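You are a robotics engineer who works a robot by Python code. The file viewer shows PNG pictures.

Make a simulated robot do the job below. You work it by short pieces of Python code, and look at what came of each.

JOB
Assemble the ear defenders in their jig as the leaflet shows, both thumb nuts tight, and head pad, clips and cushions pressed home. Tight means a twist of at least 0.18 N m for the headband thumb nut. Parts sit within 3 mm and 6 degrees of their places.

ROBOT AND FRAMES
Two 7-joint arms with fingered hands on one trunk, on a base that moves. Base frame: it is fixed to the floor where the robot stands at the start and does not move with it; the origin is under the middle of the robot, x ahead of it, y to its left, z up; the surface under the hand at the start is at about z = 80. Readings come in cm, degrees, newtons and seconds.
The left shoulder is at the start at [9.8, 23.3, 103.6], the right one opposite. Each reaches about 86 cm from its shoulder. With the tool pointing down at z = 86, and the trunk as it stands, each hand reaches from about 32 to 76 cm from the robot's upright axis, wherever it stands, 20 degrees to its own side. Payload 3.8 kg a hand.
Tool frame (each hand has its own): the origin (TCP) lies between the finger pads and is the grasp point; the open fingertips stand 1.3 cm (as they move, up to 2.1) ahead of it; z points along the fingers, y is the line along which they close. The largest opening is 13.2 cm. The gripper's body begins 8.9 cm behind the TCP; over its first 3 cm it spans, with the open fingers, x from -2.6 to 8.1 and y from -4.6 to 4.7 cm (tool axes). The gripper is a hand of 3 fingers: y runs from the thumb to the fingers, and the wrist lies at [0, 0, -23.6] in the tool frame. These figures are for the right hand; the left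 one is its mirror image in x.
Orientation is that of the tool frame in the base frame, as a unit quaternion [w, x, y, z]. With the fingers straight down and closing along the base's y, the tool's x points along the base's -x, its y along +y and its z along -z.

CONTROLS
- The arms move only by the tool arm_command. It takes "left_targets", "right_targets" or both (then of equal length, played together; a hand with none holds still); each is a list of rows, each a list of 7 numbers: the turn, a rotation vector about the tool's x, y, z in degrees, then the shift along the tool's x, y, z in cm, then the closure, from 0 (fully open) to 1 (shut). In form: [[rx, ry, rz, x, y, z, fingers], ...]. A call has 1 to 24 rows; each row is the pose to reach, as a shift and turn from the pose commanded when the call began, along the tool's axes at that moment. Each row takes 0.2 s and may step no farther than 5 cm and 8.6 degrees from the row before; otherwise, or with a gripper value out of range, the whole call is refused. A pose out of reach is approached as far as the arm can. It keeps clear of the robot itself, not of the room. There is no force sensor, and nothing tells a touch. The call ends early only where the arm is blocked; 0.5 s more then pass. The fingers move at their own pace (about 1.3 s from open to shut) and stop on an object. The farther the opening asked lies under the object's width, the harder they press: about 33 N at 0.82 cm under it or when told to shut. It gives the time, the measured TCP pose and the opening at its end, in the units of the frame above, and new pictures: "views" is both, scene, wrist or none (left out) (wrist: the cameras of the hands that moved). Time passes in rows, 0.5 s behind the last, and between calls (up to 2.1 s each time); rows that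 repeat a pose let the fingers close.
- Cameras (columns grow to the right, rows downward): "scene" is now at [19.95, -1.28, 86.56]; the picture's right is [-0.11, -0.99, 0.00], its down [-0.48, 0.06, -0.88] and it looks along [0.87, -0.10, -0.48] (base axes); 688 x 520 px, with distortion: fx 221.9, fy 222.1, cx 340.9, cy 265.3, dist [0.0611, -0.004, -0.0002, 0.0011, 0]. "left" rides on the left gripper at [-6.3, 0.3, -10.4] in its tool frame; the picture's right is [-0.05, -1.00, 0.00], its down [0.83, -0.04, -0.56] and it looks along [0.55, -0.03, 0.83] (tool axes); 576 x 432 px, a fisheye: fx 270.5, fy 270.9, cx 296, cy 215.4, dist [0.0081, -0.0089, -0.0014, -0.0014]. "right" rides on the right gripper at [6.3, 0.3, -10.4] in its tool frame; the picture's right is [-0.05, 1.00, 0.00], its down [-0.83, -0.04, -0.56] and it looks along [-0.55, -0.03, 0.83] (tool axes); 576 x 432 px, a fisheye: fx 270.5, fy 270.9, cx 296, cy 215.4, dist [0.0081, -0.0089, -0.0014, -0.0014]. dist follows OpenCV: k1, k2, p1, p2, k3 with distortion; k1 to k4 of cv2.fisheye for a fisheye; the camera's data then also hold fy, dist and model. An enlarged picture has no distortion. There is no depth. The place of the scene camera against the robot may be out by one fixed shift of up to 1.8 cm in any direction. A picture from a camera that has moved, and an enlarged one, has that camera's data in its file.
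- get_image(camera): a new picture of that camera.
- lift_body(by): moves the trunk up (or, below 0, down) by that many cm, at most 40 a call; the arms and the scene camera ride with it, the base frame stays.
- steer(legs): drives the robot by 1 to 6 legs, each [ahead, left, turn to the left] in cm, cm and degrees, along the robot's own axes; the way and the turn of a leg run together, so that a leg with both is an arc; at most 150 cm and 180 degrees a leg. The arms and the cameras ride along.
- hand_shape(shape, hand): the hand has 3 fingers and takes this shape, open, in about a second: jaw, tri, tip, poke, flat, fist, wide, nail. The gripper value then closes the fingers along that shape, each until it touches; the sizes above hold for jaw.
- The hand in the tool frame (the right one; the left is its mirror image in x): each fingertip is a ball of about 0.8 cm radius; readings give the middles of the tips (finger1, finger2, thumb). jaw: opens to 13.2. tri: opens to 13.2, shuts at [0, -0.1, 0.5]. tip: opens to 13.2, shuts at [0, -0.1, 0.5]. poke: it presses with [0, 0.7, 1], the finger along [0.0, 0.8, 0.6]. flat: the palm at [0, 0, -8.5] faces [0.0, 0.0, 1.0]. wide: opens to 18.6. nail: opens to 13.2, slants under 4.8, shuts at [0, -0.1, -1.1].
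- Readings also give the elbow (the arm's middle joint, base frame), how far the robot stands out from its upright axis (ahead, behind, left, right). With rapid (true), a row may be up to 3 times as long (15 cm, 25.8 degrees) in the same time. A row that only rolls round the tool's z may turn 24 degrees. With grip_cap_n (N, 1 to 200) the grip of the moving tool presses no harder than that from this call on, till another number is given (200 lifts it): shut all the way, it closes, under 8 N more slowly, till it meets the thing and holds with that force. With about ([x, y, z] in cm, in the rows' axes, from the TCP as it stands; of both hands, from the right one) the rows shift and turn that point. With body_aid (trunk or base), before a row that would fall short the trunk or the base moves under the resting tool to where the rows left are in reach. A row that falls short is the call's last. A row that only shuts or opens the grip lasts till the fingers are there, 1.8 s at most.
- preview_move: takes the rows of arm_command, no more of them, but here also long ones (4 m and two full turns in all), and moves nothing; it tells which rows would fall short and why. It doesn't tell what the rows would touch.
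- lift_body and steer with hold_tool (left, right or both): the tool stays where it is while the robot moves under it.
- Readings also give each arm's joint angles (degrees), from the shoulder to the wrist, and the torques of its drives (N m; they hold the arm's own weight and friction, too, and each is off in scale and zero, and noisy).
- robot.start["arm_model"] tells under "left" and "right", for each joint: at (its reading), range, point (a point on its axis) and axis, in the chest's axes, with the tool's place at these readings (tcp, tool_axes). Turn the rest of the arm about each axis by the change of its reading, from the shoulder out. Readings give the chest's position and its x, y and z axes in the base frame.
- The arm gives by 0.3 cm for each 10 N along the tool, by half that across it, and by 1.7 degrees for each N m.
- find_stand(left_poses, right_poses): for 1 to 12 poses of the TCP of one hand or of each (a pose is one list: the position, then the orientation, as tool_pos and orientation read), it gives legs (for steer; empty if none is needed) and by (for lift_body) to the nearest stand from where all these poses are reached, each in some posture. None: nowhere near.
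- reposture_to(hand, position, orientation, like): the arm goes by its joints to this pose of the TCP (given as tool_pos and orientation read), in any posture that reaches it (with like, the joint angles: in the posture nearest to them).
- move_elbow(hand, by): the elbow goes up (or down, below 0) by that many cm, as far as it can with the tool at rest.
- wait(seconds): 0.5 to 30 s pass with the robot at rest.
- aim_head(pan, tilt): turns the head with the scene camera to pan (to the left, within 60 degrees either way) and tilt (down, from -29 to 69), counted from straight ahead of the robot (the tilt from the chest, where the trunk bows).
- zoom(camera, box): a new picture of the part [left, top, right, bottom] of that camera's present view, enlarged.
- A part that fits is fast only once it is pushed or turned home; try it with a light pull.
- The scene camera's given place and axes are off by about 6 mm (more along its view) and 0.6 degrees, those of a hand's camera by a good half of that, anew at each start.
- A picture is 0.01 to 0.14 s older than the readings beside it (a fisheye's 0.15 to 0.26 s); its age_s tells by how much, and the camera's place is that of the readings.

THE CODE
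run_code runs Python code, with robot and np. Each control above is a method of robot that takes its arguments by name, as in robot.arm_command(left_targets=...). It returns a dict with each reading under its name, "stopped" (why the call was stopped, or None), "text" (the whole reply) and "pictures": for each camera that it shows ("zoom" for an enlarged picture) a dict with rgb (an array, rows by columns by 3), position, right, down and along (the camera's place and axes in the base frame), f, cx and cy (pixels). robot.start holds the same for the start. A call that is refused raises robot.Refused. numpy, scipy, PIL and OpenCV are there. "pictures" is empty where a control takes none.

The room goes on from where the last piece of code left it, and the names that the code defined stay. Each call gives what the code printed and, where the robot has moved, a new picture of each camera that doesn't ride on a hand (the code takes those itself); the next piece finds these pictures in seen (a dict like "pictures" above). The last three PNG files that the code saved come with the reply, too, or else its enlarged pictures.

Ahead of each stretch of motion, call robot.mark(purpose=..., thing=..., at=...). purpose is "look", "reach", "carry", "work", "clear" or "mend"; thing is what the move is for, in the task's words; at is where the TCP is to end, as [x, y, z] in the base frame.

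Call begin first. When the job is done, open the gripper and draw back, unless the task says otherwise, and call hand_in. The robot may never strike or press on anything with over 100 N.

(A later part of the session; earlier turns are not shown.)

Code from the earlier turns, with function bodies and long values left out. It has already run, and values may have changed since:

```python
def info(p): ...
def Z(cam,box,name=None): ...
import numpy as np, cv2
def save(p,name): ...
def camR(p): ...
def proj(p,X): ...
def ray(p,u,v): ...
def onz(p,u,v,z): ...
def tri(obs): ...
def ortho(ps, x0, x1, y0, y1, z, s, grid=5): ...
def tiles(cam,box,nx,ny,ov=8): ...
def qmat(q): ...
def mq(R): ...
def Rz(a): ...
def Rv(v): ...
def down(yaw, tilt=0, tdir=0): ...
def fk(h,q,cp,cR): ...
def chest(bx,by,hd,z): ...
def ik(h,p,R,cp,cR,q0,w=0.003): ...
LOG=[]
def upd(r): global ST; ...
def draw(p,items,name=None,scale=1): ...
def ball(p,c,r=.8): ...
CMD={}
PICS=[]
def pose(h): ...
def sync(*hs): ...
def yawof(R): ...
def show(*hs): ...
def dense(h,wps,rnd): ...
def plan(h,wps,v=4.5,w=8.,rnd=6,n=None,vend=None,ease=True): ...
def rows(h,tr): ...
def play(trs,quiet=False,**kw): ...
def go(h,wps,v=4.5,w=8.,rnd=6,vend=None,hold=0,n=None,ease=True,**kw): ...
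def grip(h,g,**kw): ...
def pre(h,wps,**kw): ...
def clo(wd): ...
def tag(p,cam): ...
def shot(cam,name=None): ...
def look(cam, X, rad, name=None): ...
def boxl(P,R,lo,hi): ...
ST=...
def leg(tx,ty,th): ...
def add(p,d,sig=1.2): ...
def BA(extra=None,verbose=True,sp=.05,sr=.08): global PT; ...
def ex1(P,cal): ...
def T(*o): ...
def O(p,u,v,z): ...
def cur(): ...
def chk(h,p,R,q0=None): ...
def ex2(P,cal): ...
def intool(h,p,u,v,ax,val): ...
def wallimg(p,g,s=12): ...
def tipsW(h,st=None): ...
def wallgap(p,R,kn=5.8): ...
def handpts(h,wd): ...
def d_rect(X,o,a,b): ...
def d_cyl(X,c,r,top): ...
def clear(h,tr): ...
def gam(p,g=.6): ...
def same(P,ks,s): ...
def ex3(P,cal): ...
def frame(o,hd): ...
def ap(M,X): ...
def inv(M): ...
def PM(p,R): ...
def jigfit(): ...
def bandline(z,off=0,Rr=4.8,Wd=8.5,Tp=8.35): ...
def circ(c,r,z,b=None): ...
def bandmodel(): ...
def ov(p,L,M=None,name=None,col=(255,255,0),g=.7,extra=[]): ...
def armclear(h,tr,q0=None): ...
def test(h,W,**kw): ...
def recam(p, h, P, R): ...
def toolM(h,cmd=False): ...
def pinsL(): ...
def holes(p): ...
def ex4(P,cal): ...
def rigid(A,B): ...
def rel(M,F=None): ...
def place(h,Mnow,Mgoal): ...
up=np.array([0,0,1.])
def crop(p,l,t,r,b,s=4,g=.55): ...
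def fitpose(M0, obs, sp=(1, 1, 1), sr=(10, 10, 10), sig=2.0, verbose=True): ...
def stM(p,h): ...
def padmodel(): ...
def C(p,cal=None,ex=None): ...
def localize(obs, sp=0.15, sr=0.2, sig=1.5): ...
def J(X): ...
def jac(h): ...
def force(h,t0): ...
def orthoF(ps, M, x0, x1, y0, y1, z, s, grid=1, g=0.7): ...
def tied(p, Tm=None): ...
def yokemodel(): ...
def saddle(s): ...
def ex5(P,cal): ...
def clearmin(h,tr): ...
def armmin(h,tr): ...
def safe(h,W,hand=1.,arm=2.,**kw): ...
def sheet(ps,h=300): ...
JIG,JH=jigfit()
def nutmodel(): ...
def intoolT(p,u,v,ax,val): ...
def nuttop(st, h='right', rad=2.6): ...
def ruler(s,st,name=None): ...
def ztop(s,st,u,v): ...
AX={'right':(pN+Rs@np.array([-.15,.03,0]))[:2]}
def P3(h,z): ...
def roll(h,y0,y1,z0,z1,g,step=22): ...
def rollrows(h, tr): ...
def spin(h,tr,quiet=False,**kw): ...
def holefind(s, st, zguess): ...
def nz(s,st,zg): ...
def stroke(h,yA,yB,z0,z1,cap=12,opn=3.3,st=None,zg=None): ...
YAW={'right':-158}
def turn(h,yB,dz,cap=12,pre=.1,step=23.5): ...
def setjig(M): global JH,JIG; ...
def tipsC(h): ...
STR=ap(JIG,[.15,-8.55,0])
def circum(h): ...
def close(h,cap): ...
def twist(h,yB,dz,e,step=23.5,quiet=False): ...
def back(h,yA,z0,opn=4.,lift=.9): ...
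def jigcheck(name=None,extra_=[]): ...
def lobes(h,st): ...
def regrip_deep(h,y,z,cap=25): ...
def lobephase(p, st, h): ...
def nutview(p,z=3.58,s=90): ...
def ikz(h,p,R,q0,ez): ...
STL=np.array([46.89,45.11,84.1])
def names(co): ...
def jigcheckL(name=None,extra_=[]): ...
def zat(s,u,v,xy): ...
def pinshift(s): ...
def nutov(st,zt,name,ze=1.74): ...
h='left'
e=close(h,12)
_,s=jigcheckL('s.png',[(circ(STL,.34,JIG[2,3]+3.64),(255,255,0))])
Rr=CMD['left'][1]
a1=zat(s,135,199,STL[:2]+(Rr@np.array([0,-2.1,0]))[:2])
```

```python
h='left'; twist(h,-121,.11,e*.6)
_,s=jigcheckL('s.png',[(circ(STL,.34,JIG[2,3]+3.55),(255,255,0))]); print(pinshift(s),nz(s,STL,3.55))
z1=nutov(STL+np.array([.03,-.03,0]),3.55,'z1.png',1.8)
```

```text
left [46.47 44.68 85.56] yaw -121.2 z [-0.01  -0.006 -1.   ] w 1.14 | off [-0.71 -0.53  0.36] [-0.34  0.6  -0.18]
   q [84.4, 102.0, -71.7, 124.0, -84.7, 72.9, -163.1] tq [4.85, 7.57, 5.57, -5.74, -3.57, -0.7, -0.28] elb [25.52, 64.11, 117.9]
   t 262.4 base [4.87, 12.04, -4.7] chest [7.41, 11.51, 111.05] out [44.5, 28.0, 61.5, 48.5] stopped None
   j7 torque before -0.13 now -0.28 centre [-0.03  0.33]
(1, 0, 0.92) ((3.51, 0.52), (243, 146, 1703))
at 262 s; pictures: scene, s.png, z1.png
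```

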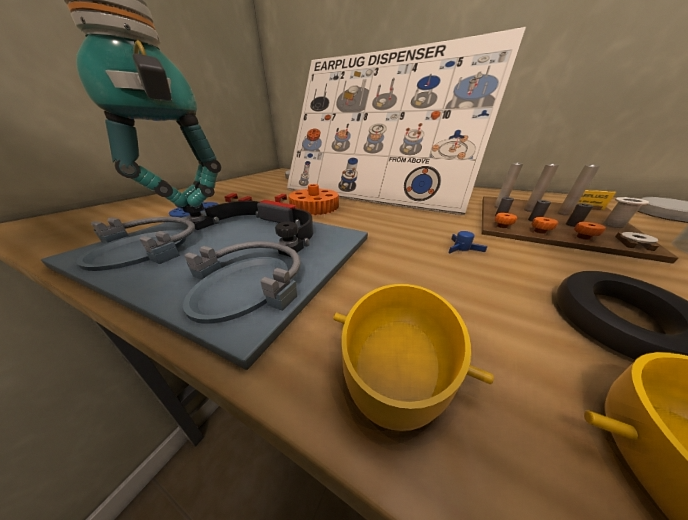

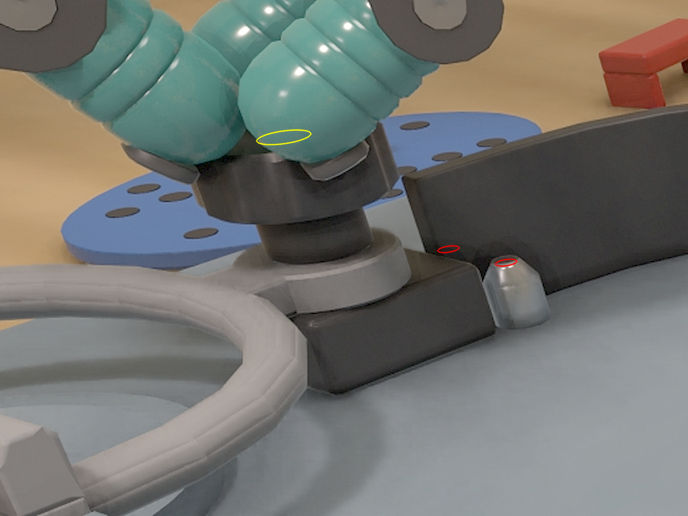

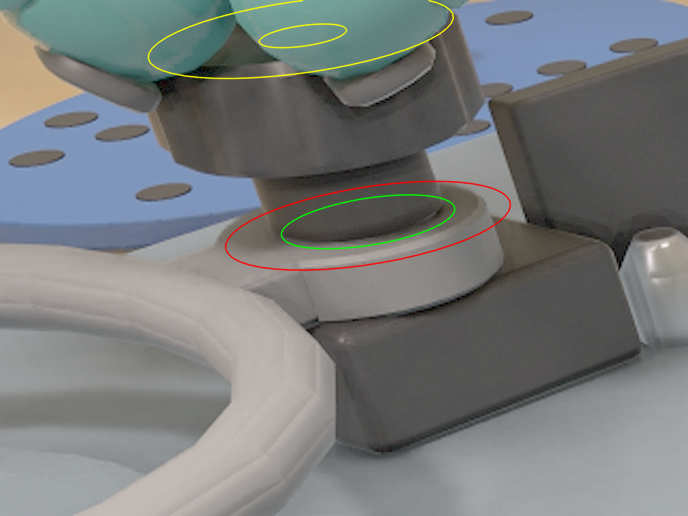

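```python
h='left'; AX[h]=np.array([47.22,45.22])
p_,R_=CMD[h]; CMD[h]=(p_,R_)
# open while lifting off the nut's top, wind back above the band, then go down beside it
g36=clo(3.6); tr=[(p_+up*.45,R_,1.),(p_+up*.6,R_,g36)]
spin(h,tr,quiet=True)
tr=[(P3(h,86.1),R_,g36)]+roll(h,YAW[h],50,86.1,86.1,g36,23.5)+[(P3(h,85.4),down(50),g36),(P3(h,84.8),down(50),g36),(P3(h,84.8),down(50),g36)]
spin(h,tr); YAW[h]=50
_,s=jigcheckL('s.png',[(circ(STL,.34,JIG[2,3]+3.55),(255,255,0))]); print(pinshift(s),nz(s,STL,3.55))
l=look('left',STL,4.5); ov(l,[],None,'l.png',g=.6,extra=[(l_,(255,0,0)) for l_ in pinsL()])
```

```text
left [47.16 45.19 84.84] yaw 50.0 z [ 0.002 -0.004 -1.   ] w 3.52 | off [-0.06 -0.03  0.04] [-0.21 -0.1  -0.05]
   q [81.0, 100.2, -71.2, 122.5, -87.1, 71.3, 8.0] tq [6.02, 7.04, 7.07, -0.48, -0.22, -0.09, -0.11] elb [25.83, 64.36, 117.89]
   t 266.1 base [4.88, 12.04, -4.7] chest [7.35, 11.64, 111.64] out [45.6, 28.0, 61.7, 48.3] stopped None
(1, -1, 0.86) ((3.66, 0.04), (274, 126, 644))
at 266 s; pictures: scene, s.png, l.png
```

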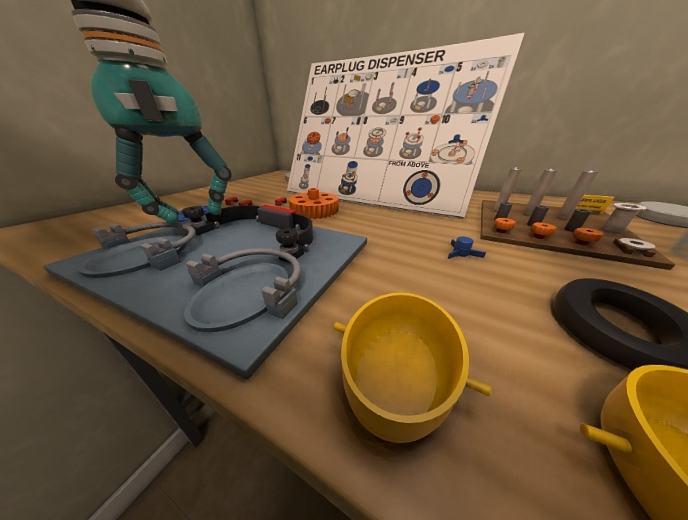

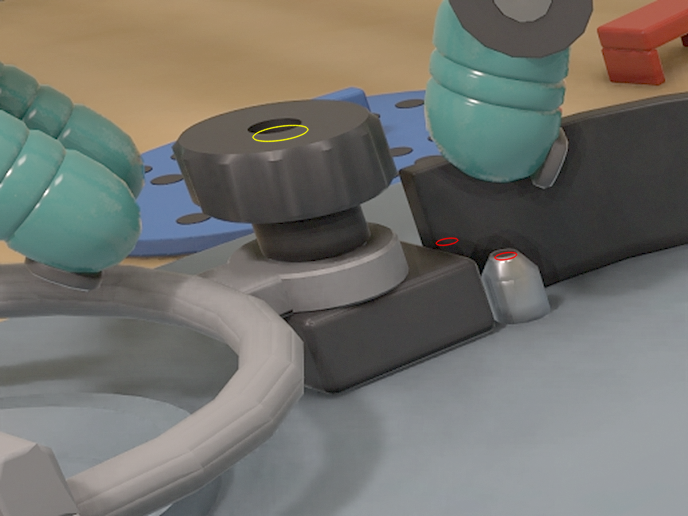

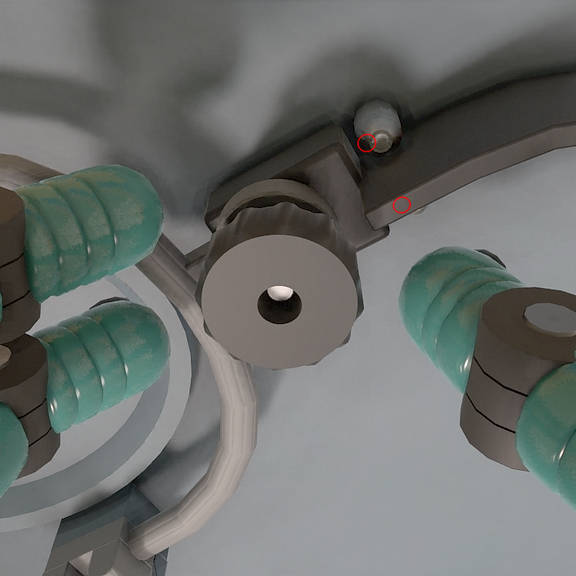

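```python
localize([(l,'pLo',(381,142))],sp=.2,sr=.15,sig=2)
X,e=T((l,280,305),(s,274,126)); print('nut top',X,e,ap(inv(JIG),X).round(2))
z1=nutov(X,X[2]-JIG[2,3],'z1.png',1.8)
z=look('scene',[X[0],X[1],82.8],1.3); save(gam(z,.4),'z.png')
z=look('scene',[STR[0]-.1,STR[1]+.15,82.8],1.3); save(gam(z,.4),'z2.png')
```

```text
loc ('left', 266.1) [-0.2   0.13 -0.02  0.02  0.02 -0.01] res [0.4]
nut top [46.87 45.17 84.64] [0.01, 0.01] [0.29 8.57 3.65]
at 266 s; pictures: z1.png, z.png, z2.png
```

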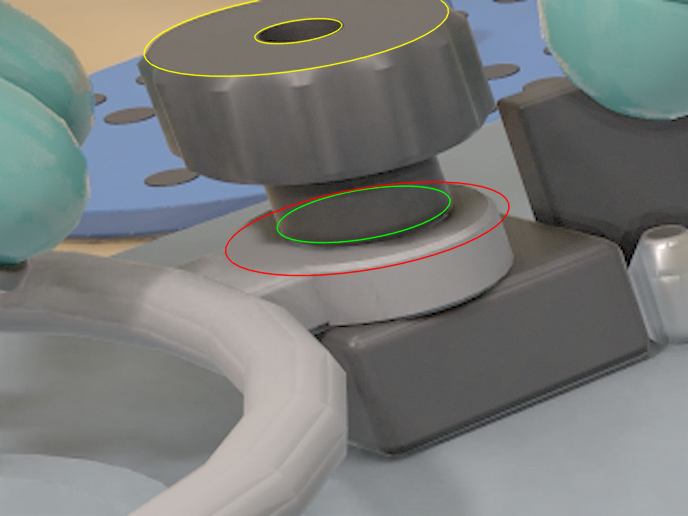

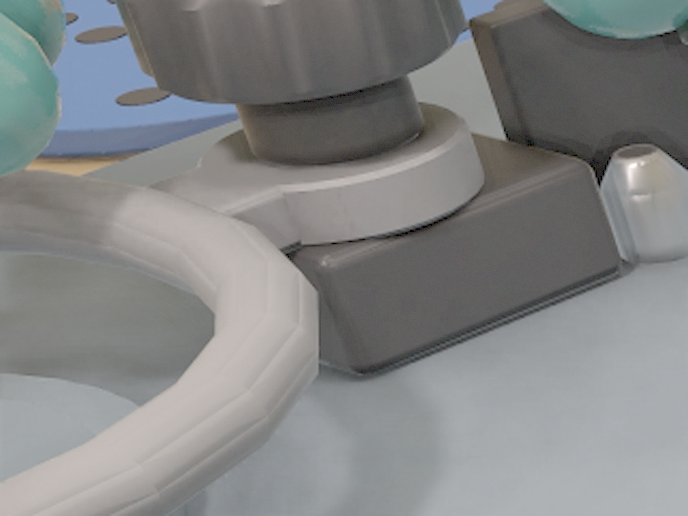

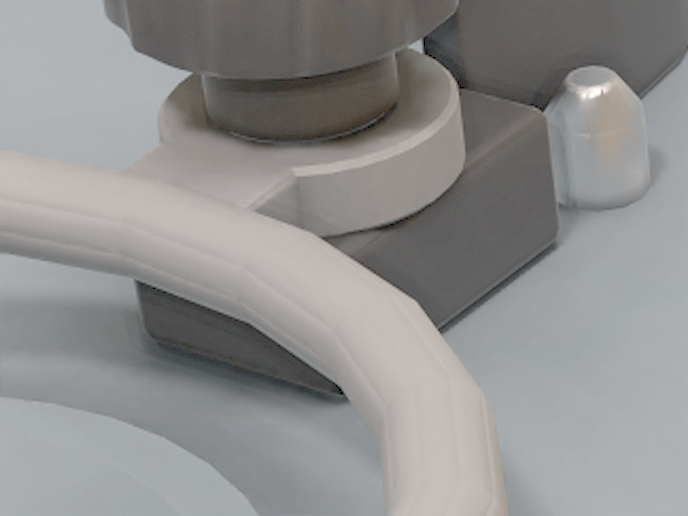

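```python
h='left'; b=ST['left_joint torques'][6]; e=close(h,25); b2=ST['left_joint torques'][6]; print('bias',b,b2)
lA=look('left',X,2.2)
twist(h,-26,.02,e*.6,step=15)
lB=look('left',X,2.2); save(sheet([lA,lB],400),'l.png') if False else None
_,s=jigcheckL('s.png',[(circ(STL,.34,JIG[2,3]+3.55),(255,255,0))]); print(pinshift(s),nz(s,STL,3.6))
from PIL import Image
Image.fromarray(np.hstack([gam(lA,.6),gam(lB,.6)]).astype('uint8')).save('l.png')
```

```text
grip centre [-0.03  0.18] r 1.85 [[-1.17, 1.63, 0.5], [1.21, 1.54, 0.47], [-0.09, -1.67, 0.33]]
bias -0.11 -0.18
left [46.63 45.34 84.83] yaw -25.9 z [-0.007  0.004 -1.   ] w 1.47 | off [-0.46  0.12  0.05] [0.21 0.42 0.12]
   q [85.2, 101.3, -74.8, 123.5, -86.4, 71.5, -67.8] tq [7.69, 6.17, 8.86, -1.98, -1.14, -0.95, -0.4] elb [25.84, 64.68, 118.02]
   t 269.4 base [4.87, 12.05, -4.7] chest [7.42, 11.58, 111.11] out [47.8, 28.0, 61.6, 48.3] stopped None
   j7 torque before -0.18 now -0.40 centre [-0.38  0.22]
(2, -1, 0.86) ((3.87, -0.1), (282, 114, 928))
at 269 s; pictures: scene, s.png, l.png
```

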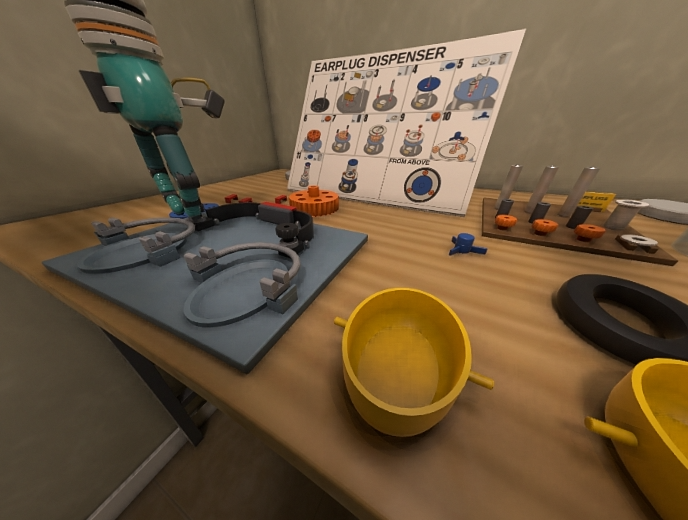

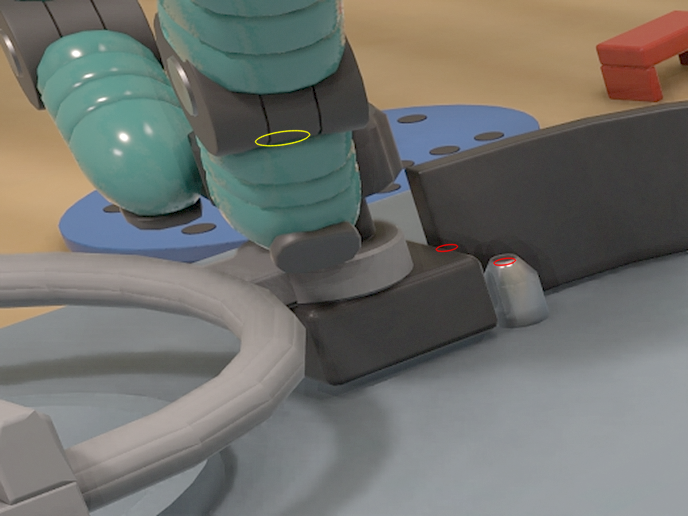

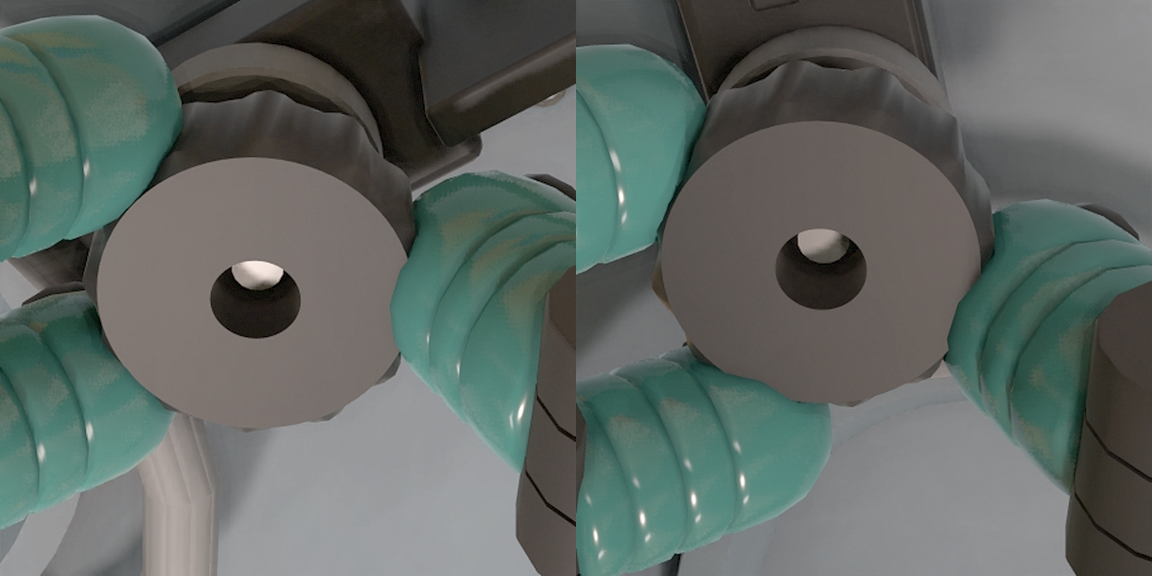

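```python
print(type(PICS),len(PICS))
it=PICS if isinstance(PICS,list) else list(PICS.values())
for i,p_ in enumerate(it):
    try:
        if p_['cam']=='right' and p_['st']['t']>120: print(i,p_['st']['t'],np.asarray(p_['rgb']).shape,round(p_['f']),p_['st']['right_tool_pos'],p_['st']['right_gripper_width'])
    except Exception as ex_: print(i,ex_); break
print(ST['left_fingertips'])
```

```text
<class 'list'> 397
248 126.4 (432, 576, 3) 270 [45.89, 26.13, 85.28] 3.55
249 126.4 (576, 576, 3) 1447 [45.89, 26.13, 85.28] 3.55
250 126.4 (432, 576, 3) 270 [45.89, 26.13, 85.28] 3.55
254 126.4 (432, 576, 3) 270 [45.89, 26.13, 85.28] 3.55
255 126.4 (576, 576, 3) 1044 [45.89, 26.13, 85.28] 3.55
260 128.3 (432, 576, 3) 270 [44.9, 28.16, 85.62] 3.28
261 128.3 (576, 576, 3) 1271 [44.9, 28.16, 85.62] 3.28
264 128.3 (576, 576, 3) 572 [44.9, 28.16, 85.62] 3.28
265 128.3 (576, 576, 3) 1968 [44.9, 28.16, 85.62] 3.28
283 162.2 (432, 576, 3) 270 [44.72, 28.41, 85.62] 1.73
284 162.2 (576, 576, 3) 1829 [44.72, 28.41, 85.62] 1.73
285 163.5 (432, 576, 3) 270 [44.87, 28.41, 85.55] 1.73
286 163.5 (576, 576, 3) 1824 [44.87, 28.41, 85.55] 1.73
289 167.3 (432, 576, 3) 270 [44.86, 28.28, 84.88] 2.09
290 167.3 (576, 576, 3) 1772 [44.86, 28.28, 84.88] 2.09
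291 168.0 (432, 576, 3) 270 [44.82, 28.26, 84.98] 1.98
292 168.0 (576, 576, 3) 1769 [44.82, 28.26, 84.98] 1.98
293 168.7 (432, 576, 3) 270 [44.8, 28.24, 84.95] 1.98
294 168.7 (576, 576, 3) 1769 [44.8, 28.24, 84.95] 1.98
295 169.2 (432, 576, 3) 270 [44.8, 28.23, 84.94] 1.98
296 169.2 (576, 576, 3) 1744 [44.8, 28.23, 84.94] 1.98
297 169.7 (432, 576, 3) 270 [44.79, 28.23, 84.96] 1.98
298 169.7 (576, 576, 3) 1764 [44.79, 28.23, 84.96] 1.98
299 170.2 (432, 576, 3) 270 [44.79, 28.25, 84.96] 1.98
300 170.2 (576, 576, 3) 1764 [44.79, 28.25, 84.96] 1.98
303 170.7 (432, 576, 3) 270 [44.77, 28.25, 84.96] 1.98
304 170.7 (576, 576, 3) 1764 [44.77, 28.25, 84.96] 1.98
305 171.4 (432, 576, 3) 270 [44.64, 28.4, 84.92] 1.93
306 171.4 (576, 576, 3) 1769 [44.64, 28.4, 84.92] 1.93
309 175.6 (432, 576, 3) 270 [44.89, 28.22, 84.84] 1.71
310 175.6 (576, 576, 3) 1754 [44.89, 28.22, 84.84] 1.71
313 176.3 (432, 576, 3) 270 [44.81, 28.15, 84.78] 1.69
314 176.3 (576, 576, 3) 1769 [44.81, 28.15, 84.78] 1.69
315 176.9 (432, 576, 3) 270 [44.73, 28.18, 84.76] 1.68
316 176.9 (576, 576, 3) 1749 [44.73, 28.18, 84.76] 1.68
317 177.4 (432, 576, 3) 270 [44.69, 28.2, 84.72] 1.65
318 177.4 (576, 576, 3) 1769 [44.69, 28.2, 84.72] 1.65
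319 178.0 (432, 576, 3) 270 [44.65, 28.14, 84.71] 1.64
320 178.0 (576, 576, 3) 1759 [44.65, 28.14, 84.71] 1.64
321 178.7 (432, 576, 3) 270 [44.62, 28.17, 84.74] 1.64
322 178.7 (576, 576, 3) 1780 [44.62, 28.17, 84.74] 1.64
[[-1.24, 1.81, 0.63], [1.29, 0.93, 0.31], [-0.01, -1.56, 0.39]]
at 269 s; pictures: none, as the robot has not moved
```

```python
Image.fromarray(np.hstack([gam(PICS[290],.6),gam(PICS[322],.6)]).astype('uint8')).save('r.png')
print(lA['f'],lB['f'])
for L_ in LOG:
    if 150<L_['t']<183: print(L_['t'],round(yawof(qmat(L_['right_orientation']))),L_['right_gripper_width'],L_['right_joint torques'][6],L_['right_fingertips'])
```

```text
1577.4 1540.7
150.8 168 3.95 0.19 [[1.22, 2.8, 0.63], [-1.25, 2.83, 0.48], [0.02, -2.95, 0.35]]
152.5 168 1.61 0.12 [[1.22, 1.31, 0.46], [-1.23, 1.35, 0.56], [0.02, -1.99, 0.45]]
155.8 -158 1.71 0.19 [[1.22, 1.31, 0.46], [-1.23, 1.35, 0.56], [-0.04, -1.86, 0.36]]
156.9 -158 4.0 0.17 [[1.23, 2.81, 0.51], [-1.17, 2.84, 0.45], [0.01, -2.91, 0.4]]
160.5 168 4.01 0.16 [[1.23, 2.81, 0.51], [-1.17, 2.84, 0.45], [0.01, -2.91, 0.4]]
162.2 168 1.73 0.15 [[1.2, 1.61, 0.46], [-1.19, 1.41, 0.53], [0.01, -1.79, 0.4]]
163.5 74 1.73 0.27 [[1.14, 1.52, 0.5], [-1.24, 1.59, 0.52], [0.08, -1.71, 0.42]]
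164.6 74 3.61 0.09 [[1.24, 2.58, 0.55], [-1.17, 2.57, 0.64], [0.09, -2.6, 0.43]]
165.8 48 3.64 0.11 [[1.24, 2.58, 0.55], [-1.17, 2.57, 0.64], [0.06, -2.68, 0.42]]
167.3 48 2.09 0.13 [[1.12, 1.54, 0.55], [-1.12, 1.62, 0.48], [0.0, -1.88, 0.31]]
168.0 40 1.98 0.2 [[1.23, 1.55, 0.39], [-1.16, 1.53, 0.4], [0.05, -1.82, 0.33]]
168.7 32 1.98 0.24 [[1.17, 1.45, 0.43], [-1.13, 1.4, 0.42], [0.05, -1.82, 0.33]]
169.2 24 1.98 0.23 [[1.17, 1.45, 0.43], [-1.13, 1.4, 0.42], [0.05, -1.82, 0.33]]
169.7 16 1.98 0.26 [[1.17, 1.45, 0.43], [-1.13, 1.4, 0.42], [0.05, -1.82, 0.33]]
170.2 8 1.98 0.24 [[1.17, 1.45, 0.43], [-1.13, 1.4, 0.42], [0.05, -1.82, 0.33]]
170.7 -8 1.98 0.29 [[1.17, 1.45, 0.43], [-1.13, 1.4, 0.42], [0.05, -1.82, 0.33]]
171.4 -24 1.93 0.23 [[1.17, 1.16, 0.4], [-1.2, 1.51, 0.39], [0.05, -1.82, 0.33]]
172.5 -24 3.78 0.11 [[1.2, 2.7, 0.52], [-1.1, 2.57, 0.46], [-0.01, -2.77, 0.45]]
174.1 50 3.59 0.13 [[1.2, 2.58, 0.49], [-1.16, 2.61, 0.64], [-0.01, -2.77, 0.45]]
175.6 50 1.71 0.11 [[1.18, 1.49, 0.5], [-1.24, 1.46, 0.45], [-0.01, -1.69, 0.32]]
176.3 38 1.69 0.28 [[1.26, 1.37, 0.41], [-1.18, 1.49, 0.5], [-0.01, -1.69, 0.32]]
176.9 27 1.68 0.38 [[1.21, 1.13, 0.39], [-1.18, 1.49, 0.5], [-0.01, -1.69, 0.32]]
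177.4 15 1.65 0.31 [[1.21, 1.13, 0.39], [-1.18, 1.49, 0.5], [-0.01, -1.69, 0.32]]
178.0 3 1.64 0.34 [[1.21, 1.13, 0.39], [-1.18, 1.49, 0.5], [-0.01, -1.69, 0.32]]
178.7 -10 1.64 0.39 [[1.21, 1.13, 0.39], [-1.29, 1.71, 0.5], [-0.01, -1.69, 0.32]]
179.5 -26 1.65 0.43 [[1.24, 1.07, 0.39], [-1.29, 1.71, 0.5], [-0.01, -1.69, 0.32]]
180.7 -26 3.98 0.11 [[1.21, 2.85, 0.54], [-1.2, 2.82, 0.62], [0.0, -3.06, 0.41]]
at 269 s; pictures: r.png
```

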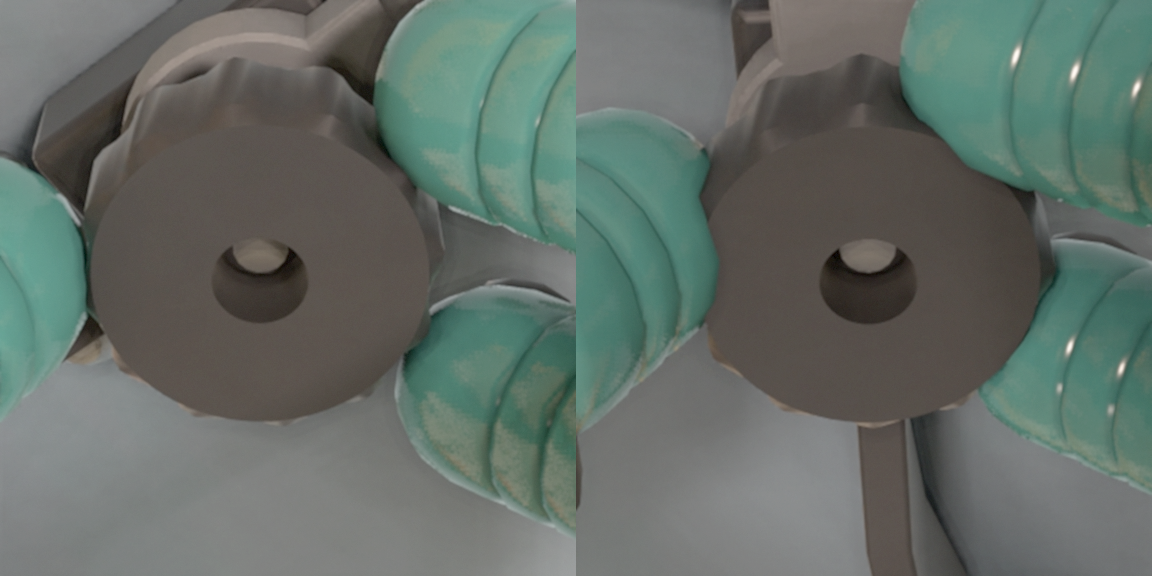

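```python
h='left'; AX[h]=np.array([47.2,45.22])
e,b=regrip_deep(h,50,84.78,cap=40); print('bias',b)
_,s=jigcheckL('s0.png'); print(pinshift(s))
for yB in (22,-4):
    twist(h,yB,.01,e*.6,step=14,quiet=True); print(ST['left_joint torques'],ST['left_fingertips'],ST['left_tool_pos'])
    if ST['left_joint torques'][6]<-.46: break
_,s=jigcheckL('s.png'); print(pinshift(s))
lB=look('left',X,2.2,'l.png')
```

```text
grip centre [0.04 0.15] r 1.83 [[-1.29, 1.41, 0.48], [1.26, 1.51, 0.45], [0.04, -1.68, 0.47]]
bias -0.125
(1, 0, 0.9)
   j7 torque before -0.13 now -0.24 centre [-0.08  0.09]
[6.65, 6.58, 7.06, -0.92, -0.6, 0.19, -0.24] [[-1.29, 1.41, 0.48], [1.23, 1.31, 0.38], [-0.05, -1.7, 0.31]] [47.04, 45.13, 84.81]
   j7 torque before -0.24 now -0.25 centre [-0.42  0.15]
[8.02, 6.61, 8.52, -2.97, -1.31, -0.98, -0.25] [[-1.22, 1.76, 0.52], [1.25, 0.8, 0.32], [-0.04, -1.6, 0.27]] [46.66, 45.11, 84.84]
(2, -1, 0.86)
at 276 s; pictures: scene, s0.png, s.png, l.png
```

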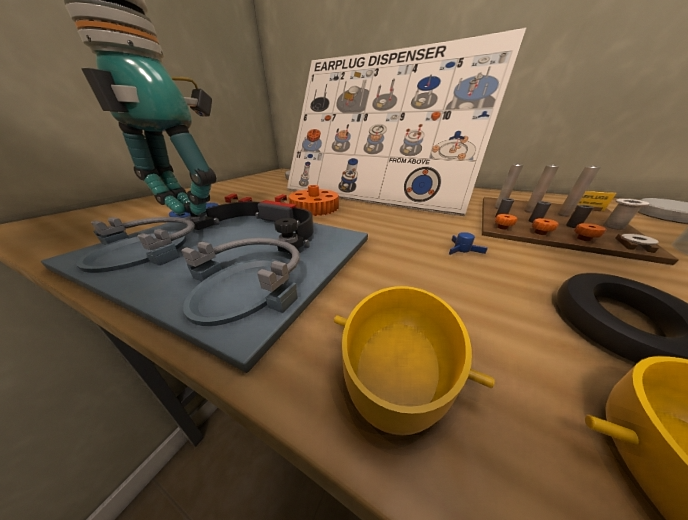

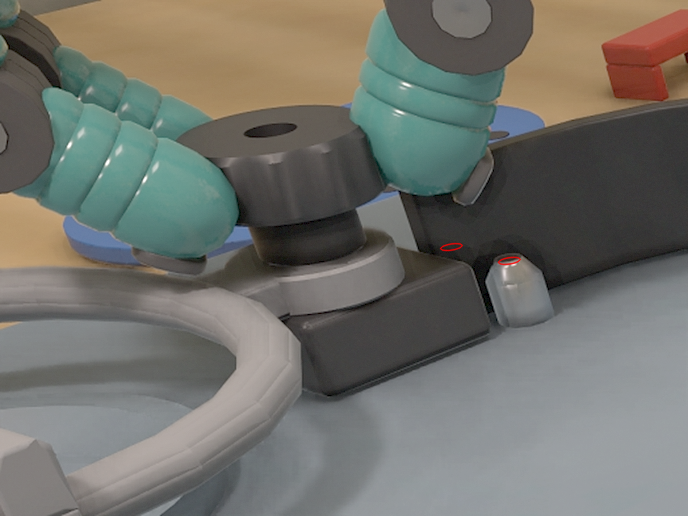

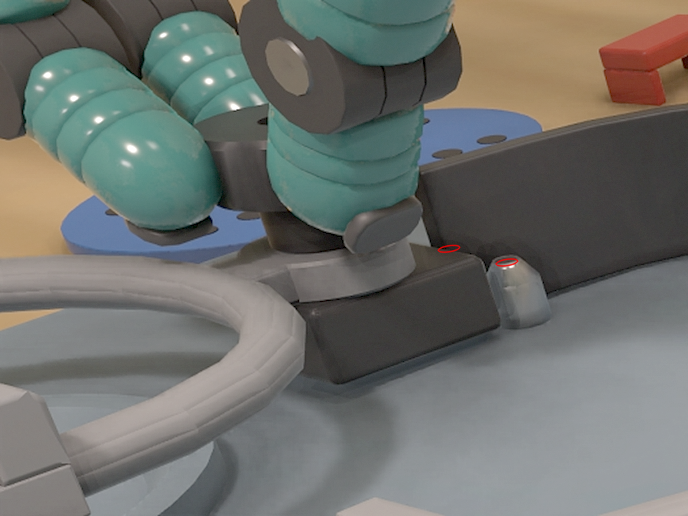

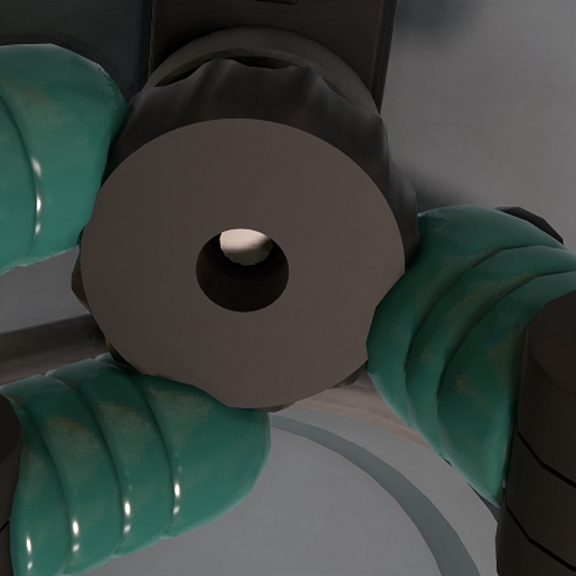

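```python
tq=[]
for k in range(3): upd(robot.wait(seconds=.5)); tq.append(ST['left_joint torques'])
print(np.array(tq)); print(ST['left_fingertips'],ST['left_tool_pos'])
z=look('scene',ap(JIG,[-2,0,1.5]),13); ov(z,[],None,'z.png',g=.6,extra=[(l_,(255,0,0)) for l_ in pinsL()])
z=look('scene',ap(JIG,[4,-5,1.5]),6); ov(z,[],None,'z2.png',g=.5,extra=[(l_,(255,0,0)) for l_ in pinsL()])
```

```text
[[ 7.99  6.1   8.67 -2.63 -1.46 -0.98 -0.32]
 [ 8.07  6.45  8.62 -2.95 -1.45 -1.02 -0.31]
 [ 7.93  6.42  8.79 -2.7  -1.48 -1.05 -0.27]]
[[-1.22, 1.76, 0.52], [1.25, 0.8, 0.32], [-0.04, -1.6, 0.27]] [46.66, 45.11, 84.86]
at 277 s; pictures: scene, z.png, z2.png
```

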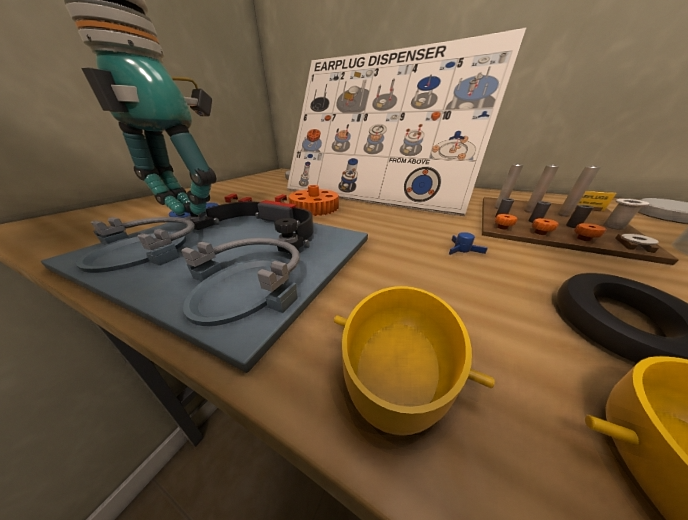

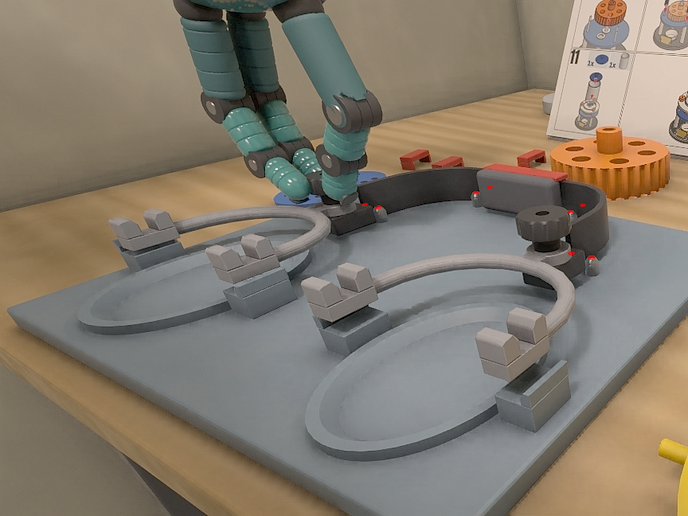

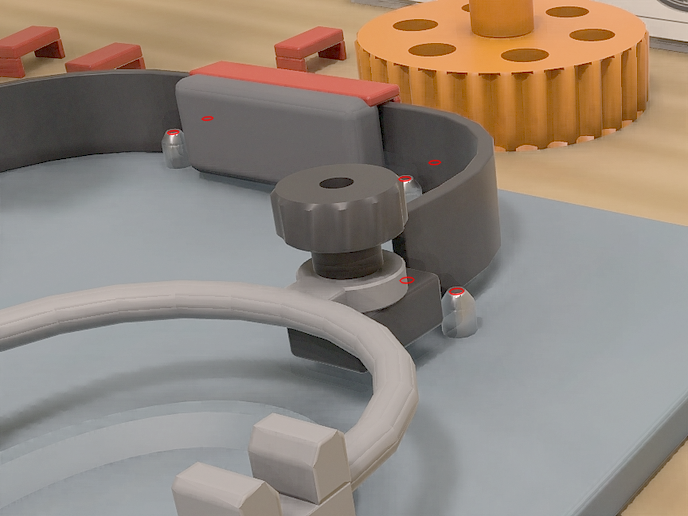

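```python
for i,p_ in enumerate(PICS):
    if p_['st']['t']>198 and p_['f']>300: print(i,p_['cam'],p_['st']['t'],round(p_['f']),round(yawof(qmat(p_['st']['left_orientation']))),end=' | ')
def unwrap(p,uv,zt,r=1.28,dz=(.1,.95),a0=0,a1=360,k=3):
    c=C(p); X=onz(c,uv[0],uv[1],JIG[2,3]+zt); A=np.radians(np.arange(a0,a1,1/k)); Zs=np.linspace(-dz[0]+.3,-dz[1]-.2,70)
    P=np.stack(np.broadcast_arrays(X[0]+r*np.cos(A)[None],X[1]+r*np.sin(A)[None],X[2]+Zs[:,None]),-1).reshape(-1,3)
    q=proj(c,P).reshape(len(Zs),len(A),2).astype('float32'); im=cv2.remap(np.asarray(gam(p,.45)).astype('uint8'),q[...,0],q[...,1],cv2.INTER_LINEAR)
    for a in range(a0,a1,30): cv2.line(im,((a-a0)*k,0),((a-a0)*k,8),(255,0,0),1)
    cv2.putText(im,str(p['st']['t']),(2,66),0,.45,(255,255,0),1)
    return im
```

```text
352 left 198.6 790 43 | 354 scene 198.6 2119 43 | 356 left 199.7 804 43 | 358 scene 199.7 2119 43 | 360 scene 201.0 2278 43 | 362 scene 202.9 2281 -121 | 364 scene 212.5 2278 -121 | 366 left 212.5 757 -121 | 368 scene 222.3 2237 -121 | 370 scene 232.4 2281 -121 | 372 scene 242.3 2281 -121 | 374 scene 252.5 2281 -121 | 375 scene 252.5 3689 -121 | 376 scene 252.5 3024 -121 | 377 scene 252.5 3689 -121 | 378 scene 252.5 3380 -121 | 380 scene 259.1 2327 -156 | 382 scene 262.4 2281 -121 | 383 scene 262.4 3689 -121 | 385 scene 266.1 2327 50 | 387 left 266.1 779 50 | 388 scene 266.1 3689 50 | 389 scene 266.1 3689 50 | 390 scene 266.1 3689 50 | 392 left 267.8 1577 50 | 394 left 269.4 1541 -26 | 396 scene 269.4 2281 -26 | 398 scene 273.8 2281 50 | 400 scene 275.8 2281 -4 | 402 left 275.8 1565 -4 | 404 scene 277.3 535 -4 | 405 scene 277.3 1309 -4 |
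at 277 s; pictures: none, as the robot has not moved
```

```python
S_=[(368,(275,119),3.82),(370,(285,125),3.73),(372,(283,124),3.64),(374,(286,126),3.64),(380,(277,126),3.64),(385,(274,126),3.65),(398,(271,130),3.6)]
ims=[unwrap(PICS[i],uv,zt,a0=180,a1=300,k=6) for i,uv,zt in S_]
Image.fromarray(np.vstack(ims)).save('u1.png')
W_=[(387,(280,305),3.65),(392,(255.5,299),3.65),(394,(245,269),3.75),(402,(242.5,271),3.75)]
def topv(p,uv,zt,s=110,R_=1.7):
    c=C(p); X=onz(c,uv[0],uv[1],JIG[2,3]+zt); a=np.arange(-R_,R_,1/s); P=np.stack(np.broadcast_arrays(X[0]-a[:,None],X[1]-a[None],X[2]-.15),-1).reshape(-1,3)
    q=proj(c,P).reshape(len(a),len(a),2).astype('float32'); im=cv2.remap(np.asarray(gam(p,.5)).astype('uint8'),q[...,0],q[...,1],cv2.INTER_LINEAR); m=len(a)//2
    for t in range(0,360,30): d=np.array([-np.sin(np.radians(t)),-np.cos(np.radians(t))]); cv2.line(im,tuple((m+d*s*.9).astype(int).tolist()),tuple((m+d*s*1.15).astype(int).tolist()),(255,0,0),1)
    cv2.putText(im,str(p['st']['t']),(2,16),0,.5,(255,255,0),1); return im
ims=[topv(PICS[i],uv,zt) for i,uv,zt in W_]
Image.fromarray(np.vstack([np.hstack(ims[:2]),np.hstack(ims[2:])])).save('u2.png')
```

```text
at 277 s; pictures: u1.png, u2.png
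```

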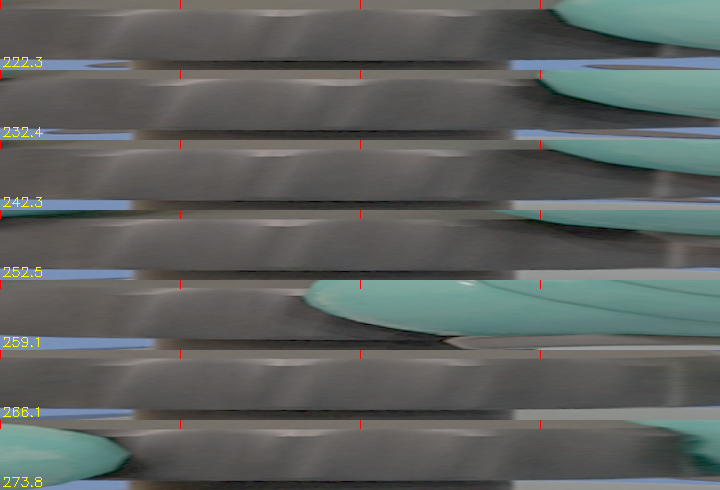

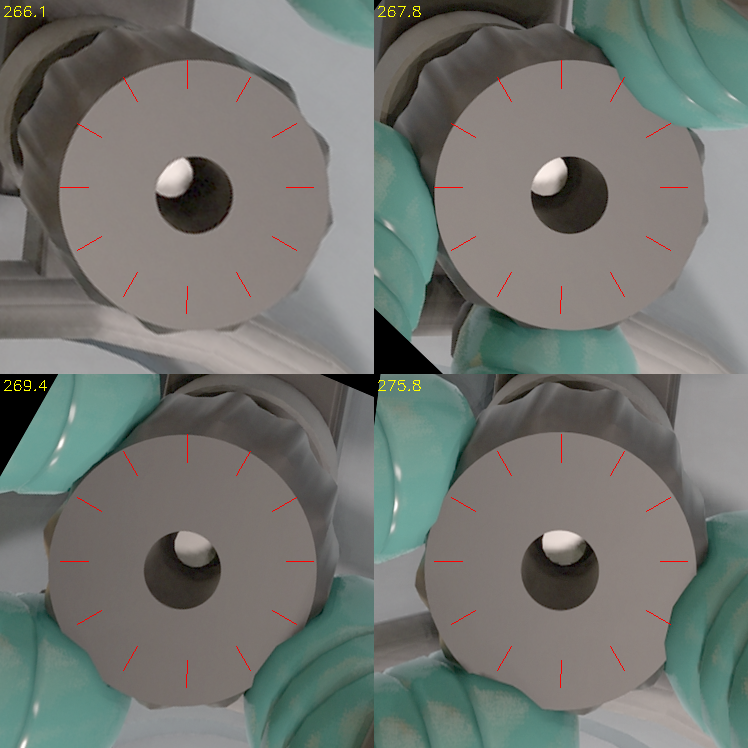

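```python
def borecentre(p):
    im=cv2.GaussianBlur(np.asarray(gam(p,.6)).astype('float32').mean(2),(0,0),1.5); r=p['f']*.34/12.4
    best=None
    gx=cv2.Sobel(im,cv2.CV_32F,1,0); gy=cv2.Sobel(im,cv2.CV_32F,0,1); t=np.radians(np.arange(-30,211,6))
    for u in range(230,350):
        for v in range(230,350):
            x=(u+r*np.cos(t)).round().astype(int); y=(v+r*.87*np.sin(t)).round().astype(int); sc=(gx[y,x]*np.cos(t)+gy[y,x]*np.sin(t)).sum()
            if best is None or sc>best[0]: best=(sc,u,v)
    return best[1:]
idx=[284,286,290,294,298,304,306,310,314,316,318,320,322]
ims=[]
for i in idx:
    p_=PICS[i]; im=topv(p_,borecentre(p_),3.55,s=70); cv2.putText(im,'y%d tq%.2f'%(yawof(qmat(p_['st']['right_orientation'])),p_['st']['right_joint torques'][6]),(2,230),0,.5,(255,255,0),1); ims.append(im)
ims+= [ims[0]*0]*2
Image.fromarray(np.vstack([np.hstack(ims[i:i+5]) for i in (0,5,10)])).save('u2.png')
```

```text
at 277 s; pictures: u2.png
```

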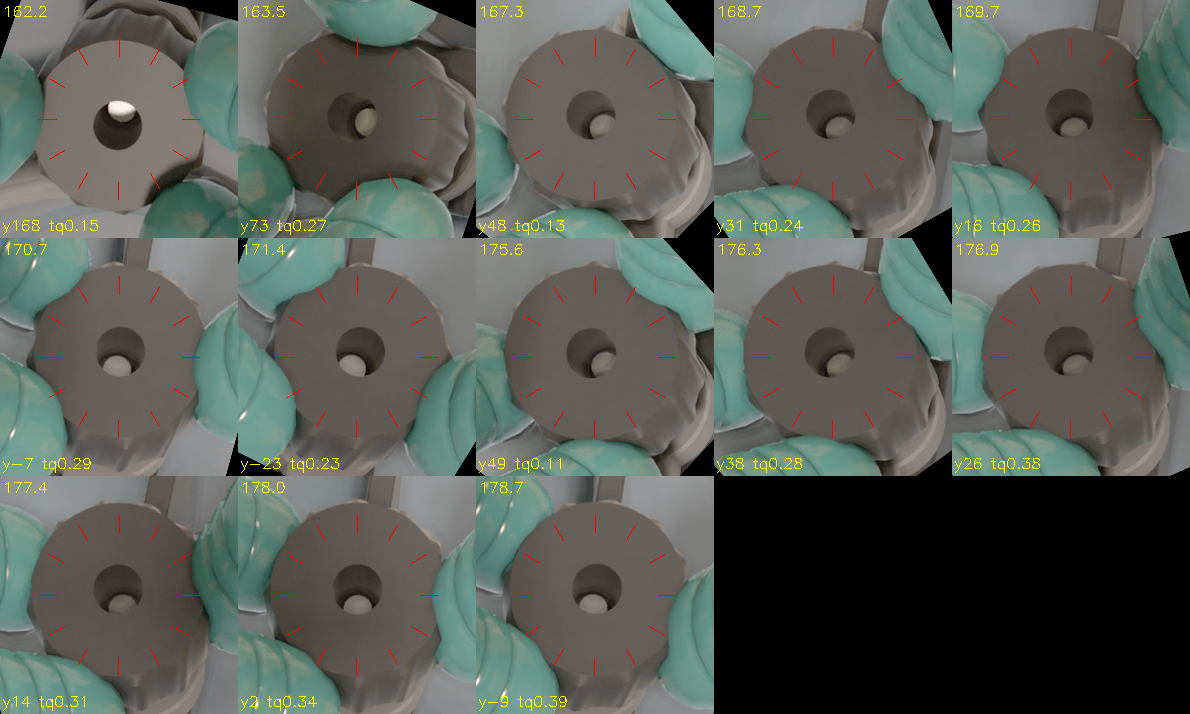

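```python
def rim(p,uv,zt,k=3):
    c=C(p); X=onz(c,uv[0],uv[1],JIG[2,3]+zt); A=np.radians(np.arange(0,360,1/k)); Rs=np.linspace(1.5,1.05,48)
    P=np.stack(np.broadcast_arrays(X[0]+Rs[:,None]*np.cos(A)[None],X[1]+Rs[:,None]*np.sin(A)[None],X[2]-.15),-1).reshape(-1,3)
    q=proj(c,P).reshape(len(Rs),len(A),2).astype('float32'); im=cv2.remap(np.asarray(gam(p,.5)).astype('uint8'),q[...,0],q[...,1],cv2.INTER_LINEAR)
    for a in range(0,360,30): cv2.line(im,(a*k,38),(a*k,48),(255,0,0),1)
    h_=p['cam']; cv2.putText(im,'%.1f y%d tq%.2f'%(p['st']['t'],yawof(qmat(p['st'][h_+'_orientation'])),p['st'][h_+'_joint torques'][6]),(500,12),0,.45,(255,255,0),1); return im
idx=[290,292,294,296,298,300,304,306,310,314,316,318,320,322]
Image.fromarray(np.vstack([np.roll(rim(PICS[i],borecentre(PICS[i]),3.55),0,1) for i in idx])).save('u2.png')
```

```text
at 277 s; pictures: u2.png
```

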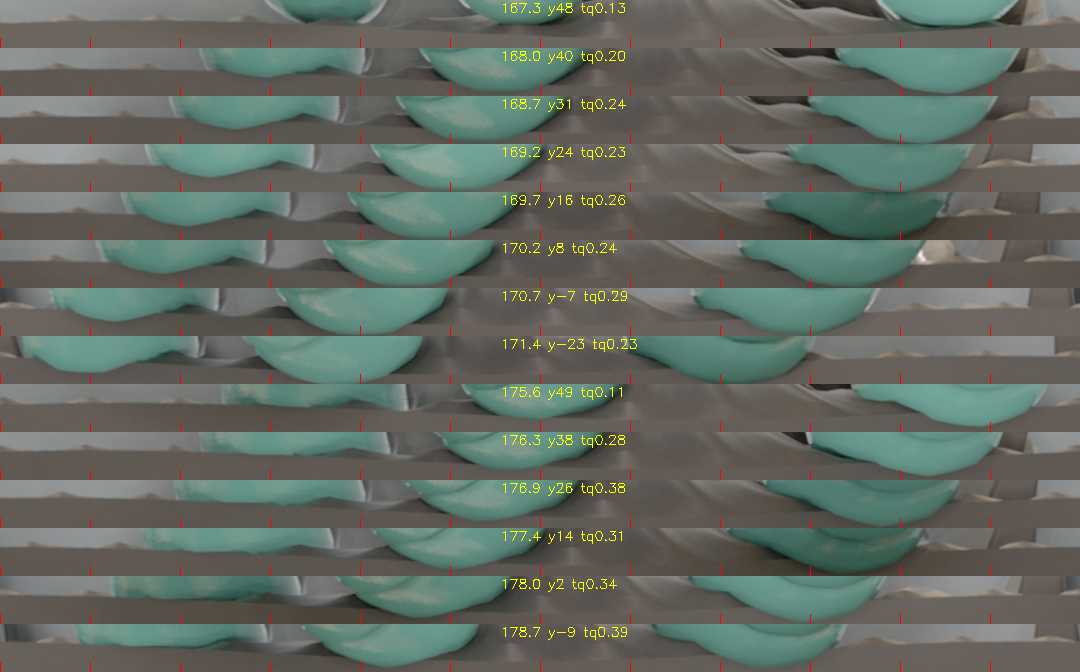

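```python
h='left'; AX[h]=np.array([47.2,45.2])
robot.mark(purpose='work',thing='thumb nut',at=[47.2,45.2,85.0])
p_,R_=CMD[h]; grip(h,g36,quiet=True)
tr=[(P3(h,85.2),R_,g36)]+roll(h,YAW[h],50,85.2,85.2,g36,23.5)+[(P3(h,85.0),down(50),g36)]*2
spin(h,tr); YAW[h]=50
z=look('scene',ap(JIG,[-2,0,1.5]),13); ov(z,[],None,'z.png',g=.6,extra=[(l_,(255,0,0)) for l_ in pinsL()])
_,s=jigcheckL('s.png'); print(pinshift(s),nz(s,STL,3.6))
l=look('left',X,2.2,'l.png')
```

```text
left [47.08 45.16 85.11] yaw 50.2 z [ 0.001 -0.002 -1.   ] w 3.58 | off [-0.12 -0.04  0.11] [-0.1  -0.05  0.16]
   q [82.7, 100.3, -72.9, 122.5, -86.8, 71.5, 8.1] tq [7.05, 6.37, 7.27, -1.21, -0.05, 0.07, -0.21] elb [25.95, 64.32, 117.81]
   t 280.2 base [4.88, 12.04, -4.7] chest [7.32, 11.64, 111.72] out [45.6, 28.0, 61.6, 48.3] stopped None
(1, 0, 0.9) ((3.64, -0.04), (282, 129, 647))
at 280 s; pictures: scene, z.png, s.png, l.png
```

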